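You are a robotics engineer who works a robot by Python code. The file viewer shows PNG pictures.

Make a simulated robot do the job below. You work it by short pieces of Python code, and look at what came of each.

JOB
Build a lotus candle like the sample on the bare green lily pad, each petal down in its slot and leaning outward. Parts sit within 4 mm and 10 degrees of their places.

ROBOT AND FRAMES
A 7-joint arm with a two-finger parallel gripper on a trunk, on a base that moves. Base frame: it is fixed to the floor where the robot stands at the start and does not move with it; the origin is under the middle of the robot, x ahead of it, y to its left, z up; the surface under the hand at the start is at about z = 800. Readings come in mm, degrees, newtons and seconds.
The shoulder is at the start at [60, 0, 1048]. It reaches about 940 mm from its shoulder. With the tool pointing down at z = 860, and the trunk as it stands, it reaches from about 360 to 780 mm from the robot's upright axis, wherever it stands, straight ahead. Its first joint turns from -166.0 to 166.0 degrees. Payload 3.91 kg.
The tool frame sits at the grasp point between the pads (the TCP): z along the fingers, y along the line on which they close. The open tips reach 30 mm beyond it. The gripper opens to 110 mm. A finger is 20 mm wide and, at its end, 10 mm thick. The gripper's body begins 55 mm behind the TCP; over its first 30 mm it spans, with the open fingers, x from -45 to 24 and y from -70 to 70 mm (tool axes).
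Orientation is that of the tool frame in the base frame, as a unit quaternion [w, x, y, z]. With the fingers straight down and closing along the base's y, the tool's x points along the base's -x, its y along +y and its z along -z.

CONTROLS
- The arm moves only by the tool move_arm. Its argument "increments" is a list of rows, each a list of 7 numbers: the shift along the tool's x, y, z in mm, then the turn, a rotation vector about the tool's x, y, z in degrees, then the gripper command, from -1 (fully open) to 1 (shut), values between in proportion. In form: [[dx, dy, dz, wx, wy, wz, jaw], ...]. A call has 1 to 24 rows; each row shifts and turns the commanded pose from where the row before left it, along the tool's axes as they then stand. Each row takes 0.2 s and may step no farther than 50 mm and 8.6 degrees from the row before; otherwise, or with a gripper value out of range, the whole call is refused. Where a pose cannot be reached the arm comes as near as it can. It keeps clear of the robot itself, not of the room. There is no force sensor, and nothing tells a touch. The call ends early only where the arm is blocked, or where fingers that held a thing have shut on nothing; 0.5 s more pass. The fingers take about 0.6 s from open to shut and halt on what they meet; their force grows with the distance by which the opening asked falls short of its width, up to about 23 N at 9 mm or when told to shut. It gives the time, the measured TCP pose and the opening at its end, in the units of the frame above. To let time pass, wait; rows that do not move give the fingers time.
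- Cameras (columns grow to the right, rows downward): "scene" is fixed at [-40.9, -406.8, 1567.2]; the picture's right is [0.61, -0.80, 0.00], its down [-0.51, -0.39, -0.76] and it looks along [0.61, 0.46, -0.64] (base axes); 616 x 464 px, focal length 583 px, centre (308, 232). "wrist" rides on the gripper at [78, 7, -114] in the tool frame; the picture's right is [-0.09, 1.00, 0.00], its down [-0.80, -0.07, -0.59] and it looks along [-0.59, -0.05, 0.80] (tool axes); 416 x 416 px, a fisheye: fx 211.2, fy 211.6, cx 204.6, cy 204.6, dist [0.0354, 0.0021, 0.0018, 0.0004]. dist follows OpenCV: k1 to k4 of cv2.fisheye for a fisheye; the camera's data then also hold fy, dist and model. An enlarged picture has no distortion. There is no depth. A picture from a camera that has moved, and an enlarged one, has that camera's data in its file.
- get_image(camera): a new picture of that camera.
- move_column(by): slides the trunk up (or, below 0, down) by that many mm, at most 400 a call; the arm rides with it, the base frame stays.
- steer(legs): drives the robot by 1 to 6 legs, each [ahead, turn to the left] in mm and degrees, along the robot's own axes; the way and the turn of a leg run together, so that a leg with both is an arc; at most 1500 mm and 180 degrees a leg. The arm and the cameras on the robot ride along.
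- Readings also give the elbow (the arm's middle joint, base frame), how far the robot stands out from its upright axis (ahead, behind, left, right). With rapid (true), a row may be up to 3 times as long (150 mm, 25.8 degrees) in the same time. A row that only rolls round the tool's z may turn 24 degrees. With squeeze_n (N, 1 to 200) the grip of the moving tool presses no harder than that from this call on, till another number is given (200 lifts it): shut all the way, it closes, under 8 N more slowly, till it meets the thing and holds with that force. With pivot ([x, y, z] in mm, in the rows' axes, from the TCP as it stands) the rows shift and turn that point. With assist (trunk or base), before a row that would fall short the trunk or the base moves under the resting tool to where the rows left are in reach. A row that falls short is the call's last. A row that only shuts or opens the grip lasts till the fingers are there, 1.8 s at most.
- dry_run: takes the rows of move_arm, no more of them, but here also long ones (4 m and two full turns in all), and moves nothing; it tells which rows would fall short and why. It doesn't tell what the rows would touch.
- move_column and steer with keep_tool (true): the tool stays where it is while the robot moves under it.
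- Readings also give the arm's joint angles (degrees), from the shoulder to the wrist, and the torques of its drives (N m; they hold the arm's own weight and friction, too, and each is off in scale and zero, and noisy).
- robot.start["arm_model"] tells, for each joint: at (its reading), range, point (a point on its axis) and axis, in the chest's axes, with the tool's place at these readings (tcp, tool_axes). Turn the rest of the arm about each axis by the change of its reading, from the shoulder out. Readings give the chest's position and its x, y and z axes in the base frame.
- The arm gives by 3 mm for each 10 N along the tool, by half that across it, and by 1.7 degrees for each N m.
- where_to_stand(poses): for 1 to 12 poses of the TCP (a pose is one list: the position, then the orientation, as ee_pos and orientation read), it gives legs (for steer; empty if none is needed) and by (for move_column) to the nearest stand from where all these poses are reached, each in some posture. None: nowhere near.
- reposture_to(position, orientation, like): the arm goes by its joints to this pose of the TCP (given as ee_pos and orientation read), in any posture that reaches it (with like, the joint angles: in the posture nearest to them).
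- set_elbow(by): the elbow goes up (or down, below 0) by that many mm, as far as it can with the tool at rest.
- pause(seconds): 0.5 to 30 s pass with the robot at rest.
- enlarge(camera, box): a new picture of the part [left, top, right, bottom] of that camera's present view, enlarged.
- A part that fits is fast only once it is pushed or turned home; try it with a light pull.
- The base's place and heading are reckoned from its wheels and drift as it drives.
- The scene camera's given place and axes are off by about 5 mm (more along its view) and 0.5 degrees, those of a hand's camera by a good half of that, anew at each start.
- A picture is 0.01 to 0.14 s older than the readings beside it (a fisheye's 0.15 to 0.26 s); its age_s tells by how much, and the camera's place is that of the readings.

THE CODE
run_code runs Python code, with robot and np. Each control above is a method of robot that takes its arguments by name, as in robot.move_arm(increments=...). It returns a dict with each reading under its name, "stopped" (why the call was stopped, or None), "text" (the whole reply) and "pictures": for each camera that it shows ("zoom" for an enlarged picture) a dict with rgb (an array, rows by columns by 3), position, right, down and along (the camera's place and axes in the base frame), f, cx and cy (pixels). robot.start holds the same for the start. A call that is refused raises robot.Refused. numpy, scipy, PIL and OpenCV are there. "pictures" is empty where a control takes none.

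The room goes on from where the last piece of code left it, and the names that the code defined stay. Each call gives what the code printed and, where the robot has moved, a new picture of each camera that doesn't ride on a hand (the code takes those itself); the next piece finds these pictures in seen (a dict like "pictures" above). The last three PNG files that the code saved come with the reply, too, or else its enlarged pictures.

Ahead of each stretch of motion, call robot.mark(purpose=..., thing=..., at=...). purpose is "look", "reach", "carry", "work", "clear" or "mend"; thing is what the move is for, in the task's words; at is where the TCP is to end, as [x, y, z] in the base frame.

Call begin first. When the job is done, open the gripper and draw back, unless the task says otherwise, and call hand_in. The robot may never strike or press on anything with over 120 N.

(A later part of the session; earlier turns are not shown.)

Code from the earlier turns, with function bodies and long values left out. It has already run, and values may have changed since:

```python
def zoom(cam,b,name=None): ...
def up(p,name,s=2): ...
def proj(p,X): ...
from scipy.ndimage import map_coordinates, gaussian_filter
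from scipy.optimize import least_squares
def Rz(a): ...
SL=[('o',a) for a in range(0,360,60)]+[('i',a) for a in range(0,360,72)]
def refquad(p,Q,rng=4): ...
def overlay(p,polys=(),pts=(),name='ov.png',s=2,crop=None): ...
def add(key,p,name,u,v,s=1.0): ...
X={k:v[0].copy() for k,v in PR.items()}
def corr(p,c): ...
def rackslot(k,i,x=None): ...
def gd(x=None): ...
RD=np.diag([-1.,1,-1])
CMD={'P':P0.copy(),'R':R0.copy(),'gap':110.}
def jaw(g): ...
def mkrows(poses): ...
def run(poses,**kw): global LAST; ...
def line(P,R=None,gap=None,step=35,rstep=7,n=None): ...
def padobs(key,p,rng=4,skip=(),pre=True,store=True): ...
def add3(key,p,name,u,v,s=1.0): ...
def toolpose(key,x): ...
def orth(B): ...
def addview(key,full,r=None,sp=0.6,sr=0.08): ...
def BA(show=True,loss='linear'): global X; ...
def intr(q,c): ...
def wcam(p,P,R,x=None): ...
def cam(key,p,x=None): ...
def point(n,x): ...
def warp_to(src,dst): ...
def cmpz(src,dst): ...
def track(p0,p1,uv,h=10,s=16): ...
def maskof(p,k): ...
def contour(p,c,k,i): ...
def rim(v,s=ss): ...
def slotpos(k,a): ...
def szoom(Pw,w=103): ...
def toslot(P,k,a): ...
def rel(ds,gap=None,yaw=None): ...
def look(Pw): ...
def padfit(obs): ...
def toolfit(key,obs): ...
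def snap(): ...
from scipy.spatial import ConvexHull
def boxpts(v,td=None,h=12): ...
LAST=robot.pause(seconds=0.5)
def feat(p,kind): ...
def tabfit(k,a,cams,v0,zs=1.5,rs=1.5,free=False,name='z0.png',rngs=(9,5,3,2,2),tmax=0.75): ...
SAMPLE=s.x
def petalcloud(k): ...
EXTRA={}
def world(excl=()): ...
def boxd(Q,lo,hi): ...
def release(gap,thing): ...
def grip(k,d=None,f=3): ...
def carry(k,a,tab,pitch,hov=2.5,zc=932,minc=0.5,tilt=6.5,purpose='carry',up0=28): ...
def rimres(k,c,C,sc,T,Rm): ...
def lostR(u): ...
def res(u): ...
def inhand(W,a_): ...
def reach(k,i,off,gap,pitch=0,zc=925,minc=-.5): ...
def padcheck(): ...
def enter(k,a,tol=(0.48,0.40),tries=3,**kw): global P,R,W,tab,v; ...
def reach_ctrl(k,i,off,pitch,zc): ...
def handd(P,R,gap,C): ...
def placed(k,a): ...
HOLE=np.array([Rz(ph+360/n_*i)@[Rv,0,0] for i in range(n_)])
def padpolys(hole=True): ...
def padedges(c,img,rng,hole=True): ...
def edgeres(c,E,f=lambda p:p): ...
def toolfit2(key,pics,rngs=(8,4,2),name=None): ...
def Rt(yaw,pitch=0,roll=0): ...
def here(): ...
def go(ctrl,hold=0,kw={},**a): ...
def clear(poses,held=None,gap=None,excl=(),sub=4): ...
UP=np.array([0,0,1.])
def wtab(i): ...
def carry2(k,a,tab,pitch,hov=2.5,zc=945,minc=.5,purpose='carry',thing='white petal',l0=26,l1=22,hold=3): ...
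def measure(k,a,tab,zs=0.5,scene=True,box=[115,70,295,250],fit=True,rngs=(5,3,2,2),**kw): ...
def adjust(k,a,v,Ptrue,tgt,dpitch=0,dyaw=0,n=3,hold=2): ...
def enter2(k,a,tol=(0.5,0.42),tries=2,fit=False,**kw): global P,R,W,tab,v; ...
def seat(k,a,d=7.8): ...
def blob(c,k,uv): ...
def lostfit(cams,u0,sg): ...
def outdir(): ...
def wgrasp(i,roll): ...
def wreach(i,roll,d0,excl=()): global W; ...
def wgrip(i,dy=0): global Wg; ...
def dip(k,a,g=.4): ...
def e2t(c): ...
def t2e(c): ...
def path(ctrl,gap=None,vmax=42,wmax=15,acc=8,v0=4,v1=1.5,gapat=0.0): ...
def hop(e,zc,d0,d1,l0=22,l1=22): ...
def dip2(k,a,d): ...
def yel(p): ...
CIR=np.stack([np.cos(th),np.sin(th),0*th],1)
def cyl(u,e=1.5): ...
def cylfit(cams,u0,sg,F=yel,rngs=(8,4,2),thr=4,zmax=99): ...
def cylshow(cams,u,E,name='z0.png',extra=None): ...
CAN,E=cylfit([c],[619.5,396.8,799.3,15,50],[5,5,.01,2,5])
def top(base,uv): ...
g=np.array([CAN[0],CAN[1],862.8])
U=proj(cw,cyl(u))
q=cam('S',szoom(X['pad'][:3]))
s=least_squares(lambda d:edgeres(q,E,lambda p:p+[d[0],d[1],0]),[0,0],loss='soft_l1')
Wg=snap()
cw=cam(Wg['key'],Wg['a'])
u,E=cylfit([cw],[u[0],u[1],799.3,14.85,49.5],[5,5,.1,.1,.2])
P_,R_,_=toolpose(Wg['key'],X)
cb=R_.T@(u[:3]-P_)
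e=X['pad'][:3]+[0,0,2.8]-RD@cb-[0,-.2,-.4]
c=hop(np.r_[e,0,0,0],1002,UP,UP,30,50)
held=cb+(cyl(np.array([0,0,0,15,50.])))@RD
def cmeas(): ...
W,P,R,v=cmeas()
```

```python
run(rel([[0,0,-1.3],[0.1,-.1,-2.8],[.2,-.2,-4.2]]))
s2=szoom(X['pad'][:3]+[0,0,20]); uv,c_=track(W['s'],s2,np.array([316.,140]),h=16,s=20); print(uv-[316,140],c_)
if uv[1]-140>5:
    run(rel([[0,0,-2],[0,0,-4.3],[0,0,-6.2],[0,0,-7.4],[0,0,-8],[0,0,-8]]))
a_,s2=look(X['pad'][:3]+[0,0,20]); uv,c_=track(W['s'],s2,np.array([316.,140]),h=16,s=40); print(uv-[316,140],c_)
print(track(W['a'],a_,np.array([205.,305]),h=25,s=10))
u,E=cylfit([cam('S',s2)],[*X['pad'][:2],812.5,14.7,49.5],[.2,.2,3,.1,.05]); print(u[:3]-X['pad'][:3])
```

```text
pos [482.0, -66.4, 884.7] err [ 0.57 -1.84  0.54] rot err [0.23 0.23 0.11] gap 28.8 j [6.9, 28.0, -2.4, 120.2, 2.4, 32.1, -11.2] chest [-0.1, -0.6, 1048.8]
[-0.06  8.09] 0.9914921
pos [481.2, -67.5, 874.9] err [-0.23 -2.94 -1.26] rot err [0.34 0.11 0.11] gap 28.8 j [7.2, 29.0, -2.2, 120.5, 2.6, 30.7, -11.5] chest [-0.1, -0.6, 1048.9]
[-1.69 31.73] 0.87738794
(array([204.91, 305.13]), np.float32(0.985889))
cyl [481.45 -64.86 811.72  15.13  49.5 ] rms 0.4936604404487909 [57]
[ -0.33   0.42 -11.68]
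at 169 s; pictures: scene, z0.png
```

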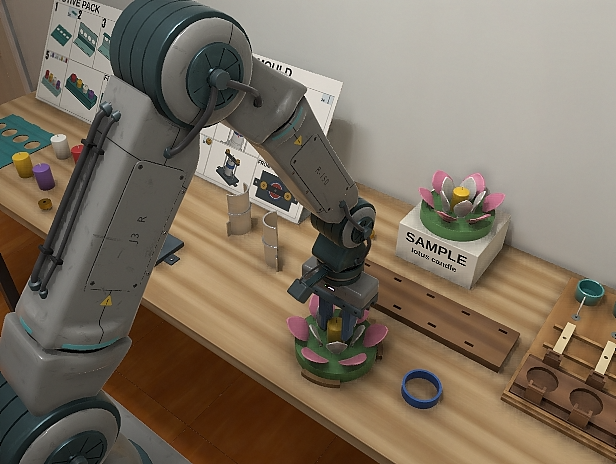

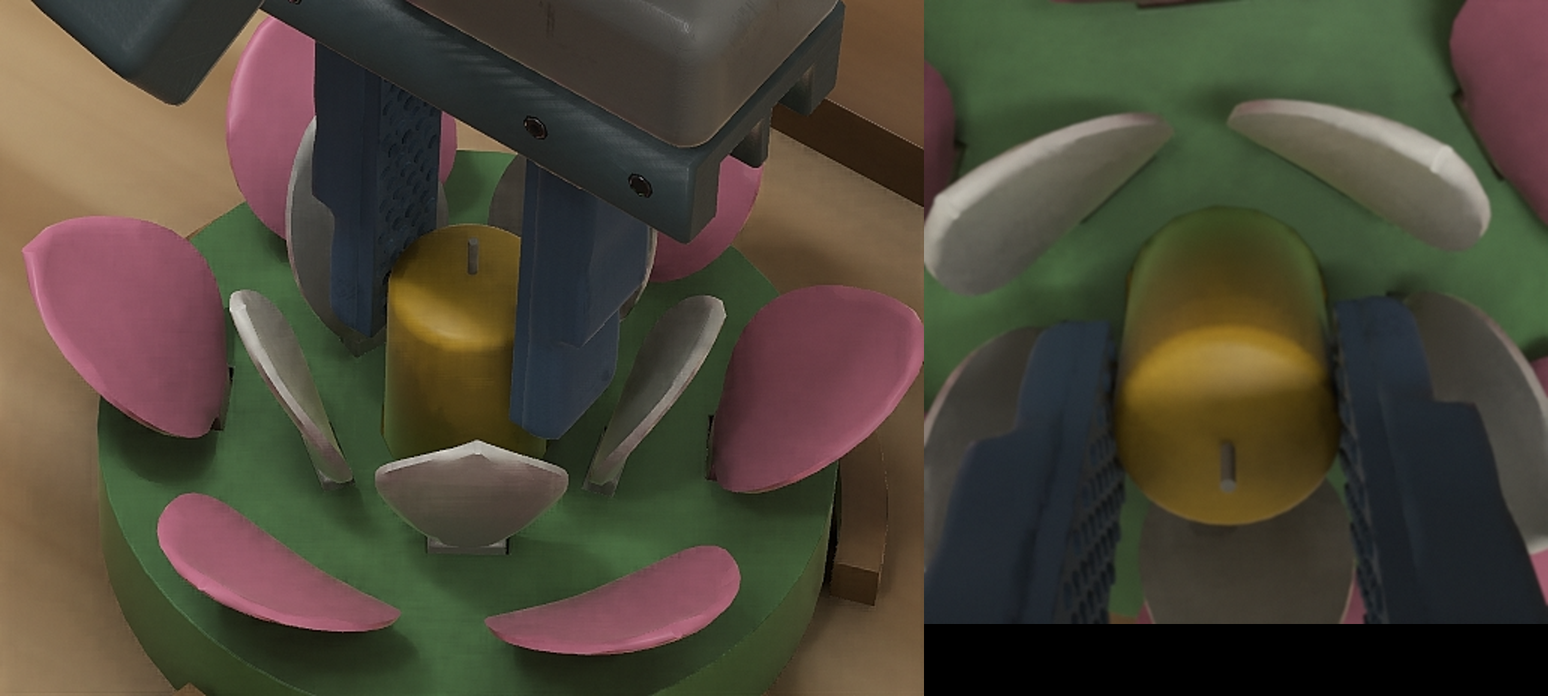

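```python
e=np.array([500,-65,1010.])
robot.mark(purpose='clear',thing='yellow candle',at=e.tolist())
run(rel([[0,0,0]],gap=35.5))
h=CMD['P']
go([np.r_[h+[0,0,30],0,0,0],np.r_[h+[0,0,75],0,0,0],np.r_[e,0,0,0]],gap=80,gapat=.5,v0=3,hold=1)
q=zoom('scene',[278,288,398,378]); c=cam('S',q)
tips=[slotpos(k,a)+Rz(X['pad'][3]+a)@np.array([X['tipp'][0],0,X['tipp'][1]-1] if k=='o' else [X['tipw'][0],0,X['tipw'][1]-1]) for k,a in SL]
nom=[slotpos(k,a)+Rz(X['pad'][3]+a)@np.array([SAMPLE[4],0,SAMPLE[5]] if k=='o' else [SAMPLE[6],0,SAMPLE[7]]) for k,a in SL]
overlay(q,[proj(c,[a,b]) for a,b in zip(tips,nom)],proj(c,nom),name='z0.png')
u,E=cylfit([c],[*X['pad'][:2],812.5,14.7,49.5],[.4,.4,3,.1,.05]); print(u[:3]-X['pad'][:3])
W=snap(); cw=cam(W['key'],W['full']); m=proj(cw,X['pad'][:3]+[0,0,25])[0].astype(int); W['top']=zoom('wrist',[int(m[0])-68,int(m[1])-72,int(m[0])+68,int(m[1])+64]); cw=cam(W['key'],W['top'])
overlay(cw,[proj(cw,[a,b]) for a,b in zip(tips,nom)],proj(cw,nom),name='z1.png',s=3)
```

```text
pos [481.1, -67.6, 874.7] err [-0.33 -3.04 -1.46] rot err [0.34 0.   0.11] gap 36.2 j [7.2, 29.0, -2.2, 120.6, 2.7, 30.6, -11.5] chest [-0.1, -0.6, 1048.8]
10 rows {}
pos [499.5, -66.1, 1009.0] err [-0.5 -1.1 -1. ] rot err [0. 0. 0.] gap 79.5 j [6.0, 16.9, -3.0, 111.3, 1.1, 52.0, -9.6] chest [-0.2, -0.6, 1048.8]
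cyl [481.63 -65.01 812.63  14.65  49.5 ] rms 0.49264791173637046 [77]
[ -0.15   0.27 -10.77]
W74 ee [499.5, -66.1, 1009.0] fromcam [ 499.29  -64.42 1007.78] cmd [ 500.  -65. 1010.]
at 172 s; pictures: scene, z0.png, z1.png
```

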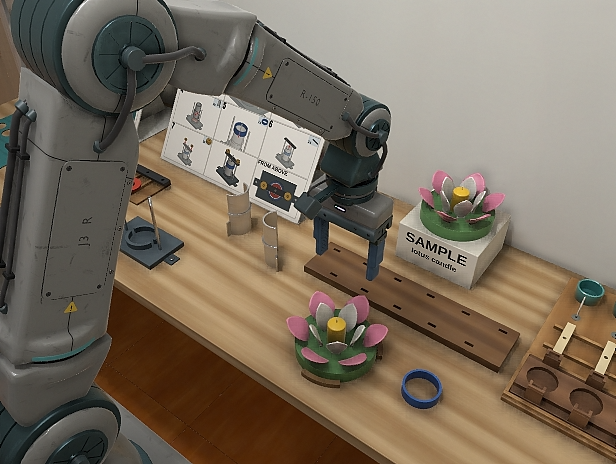

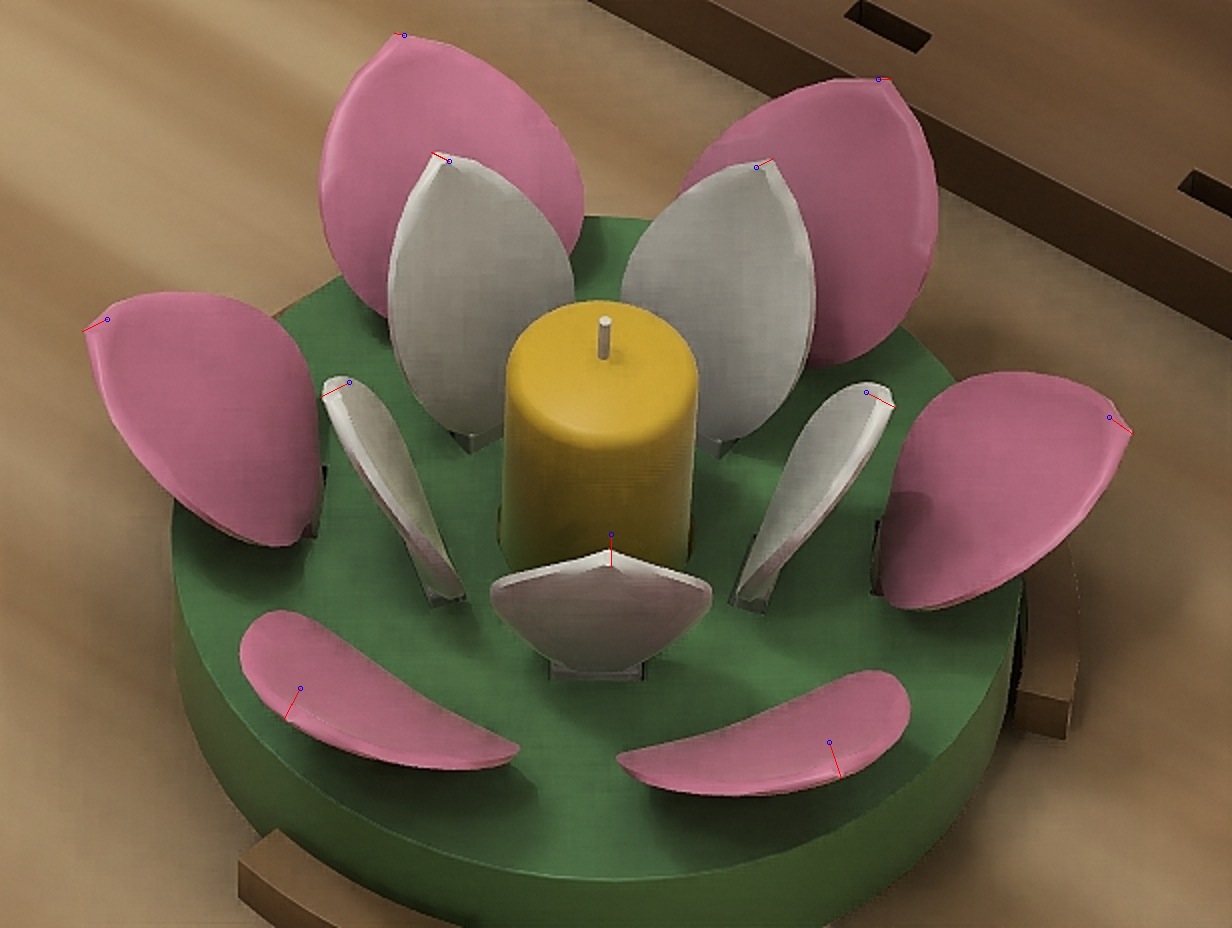

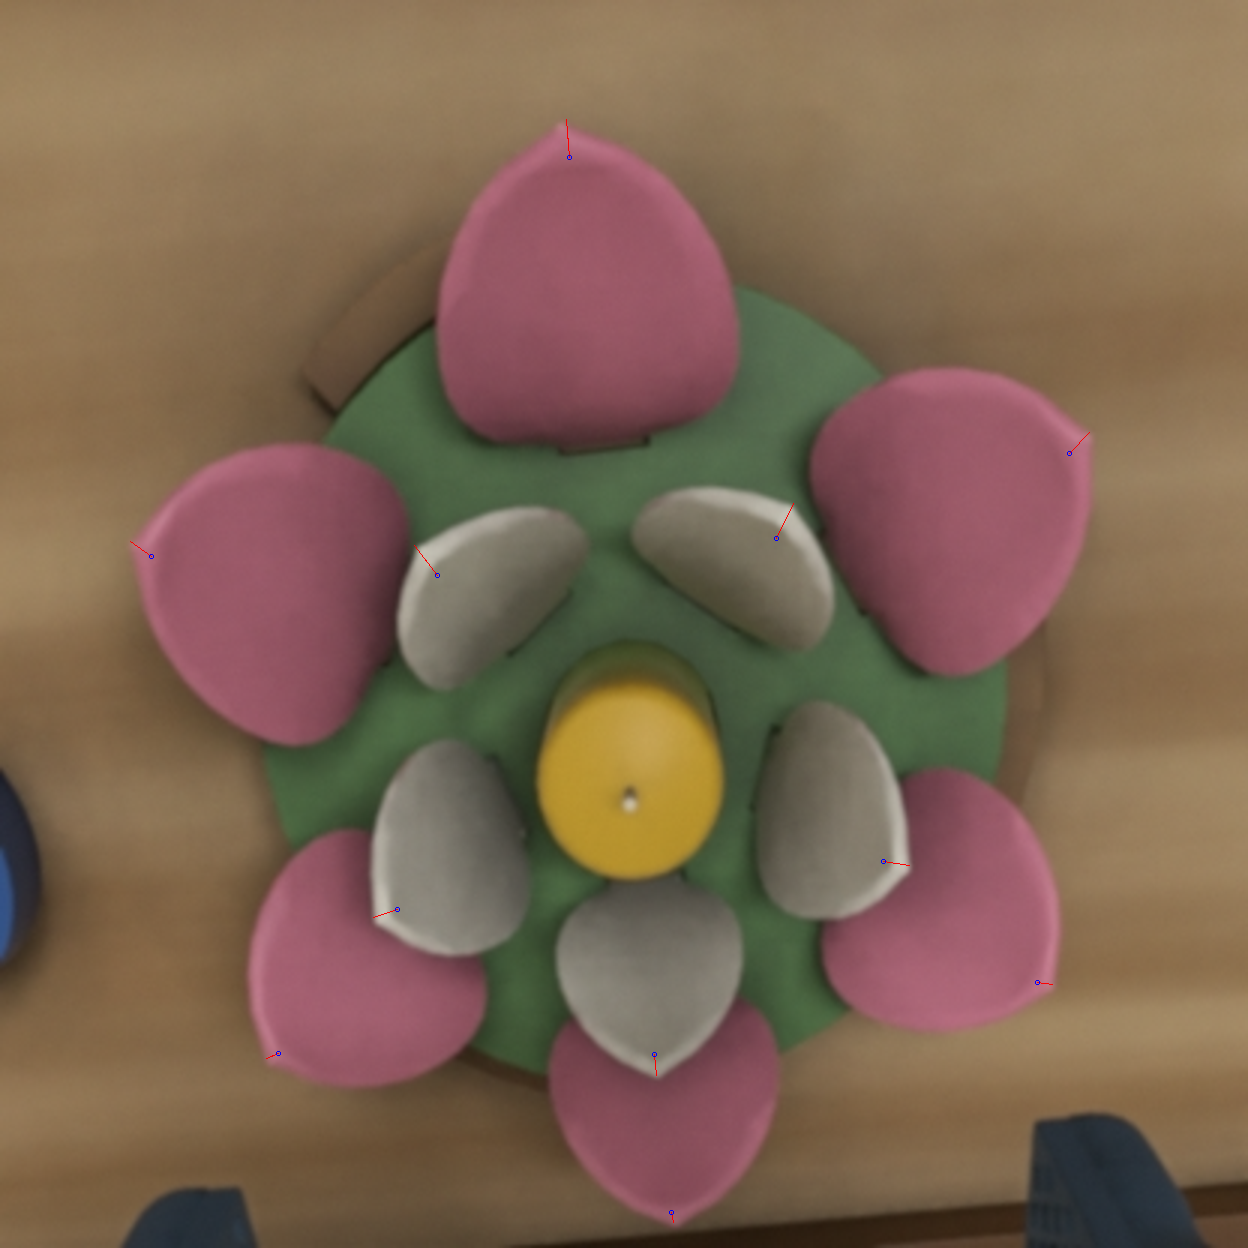

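Request:
hand_in()

```text
Handed in.
```

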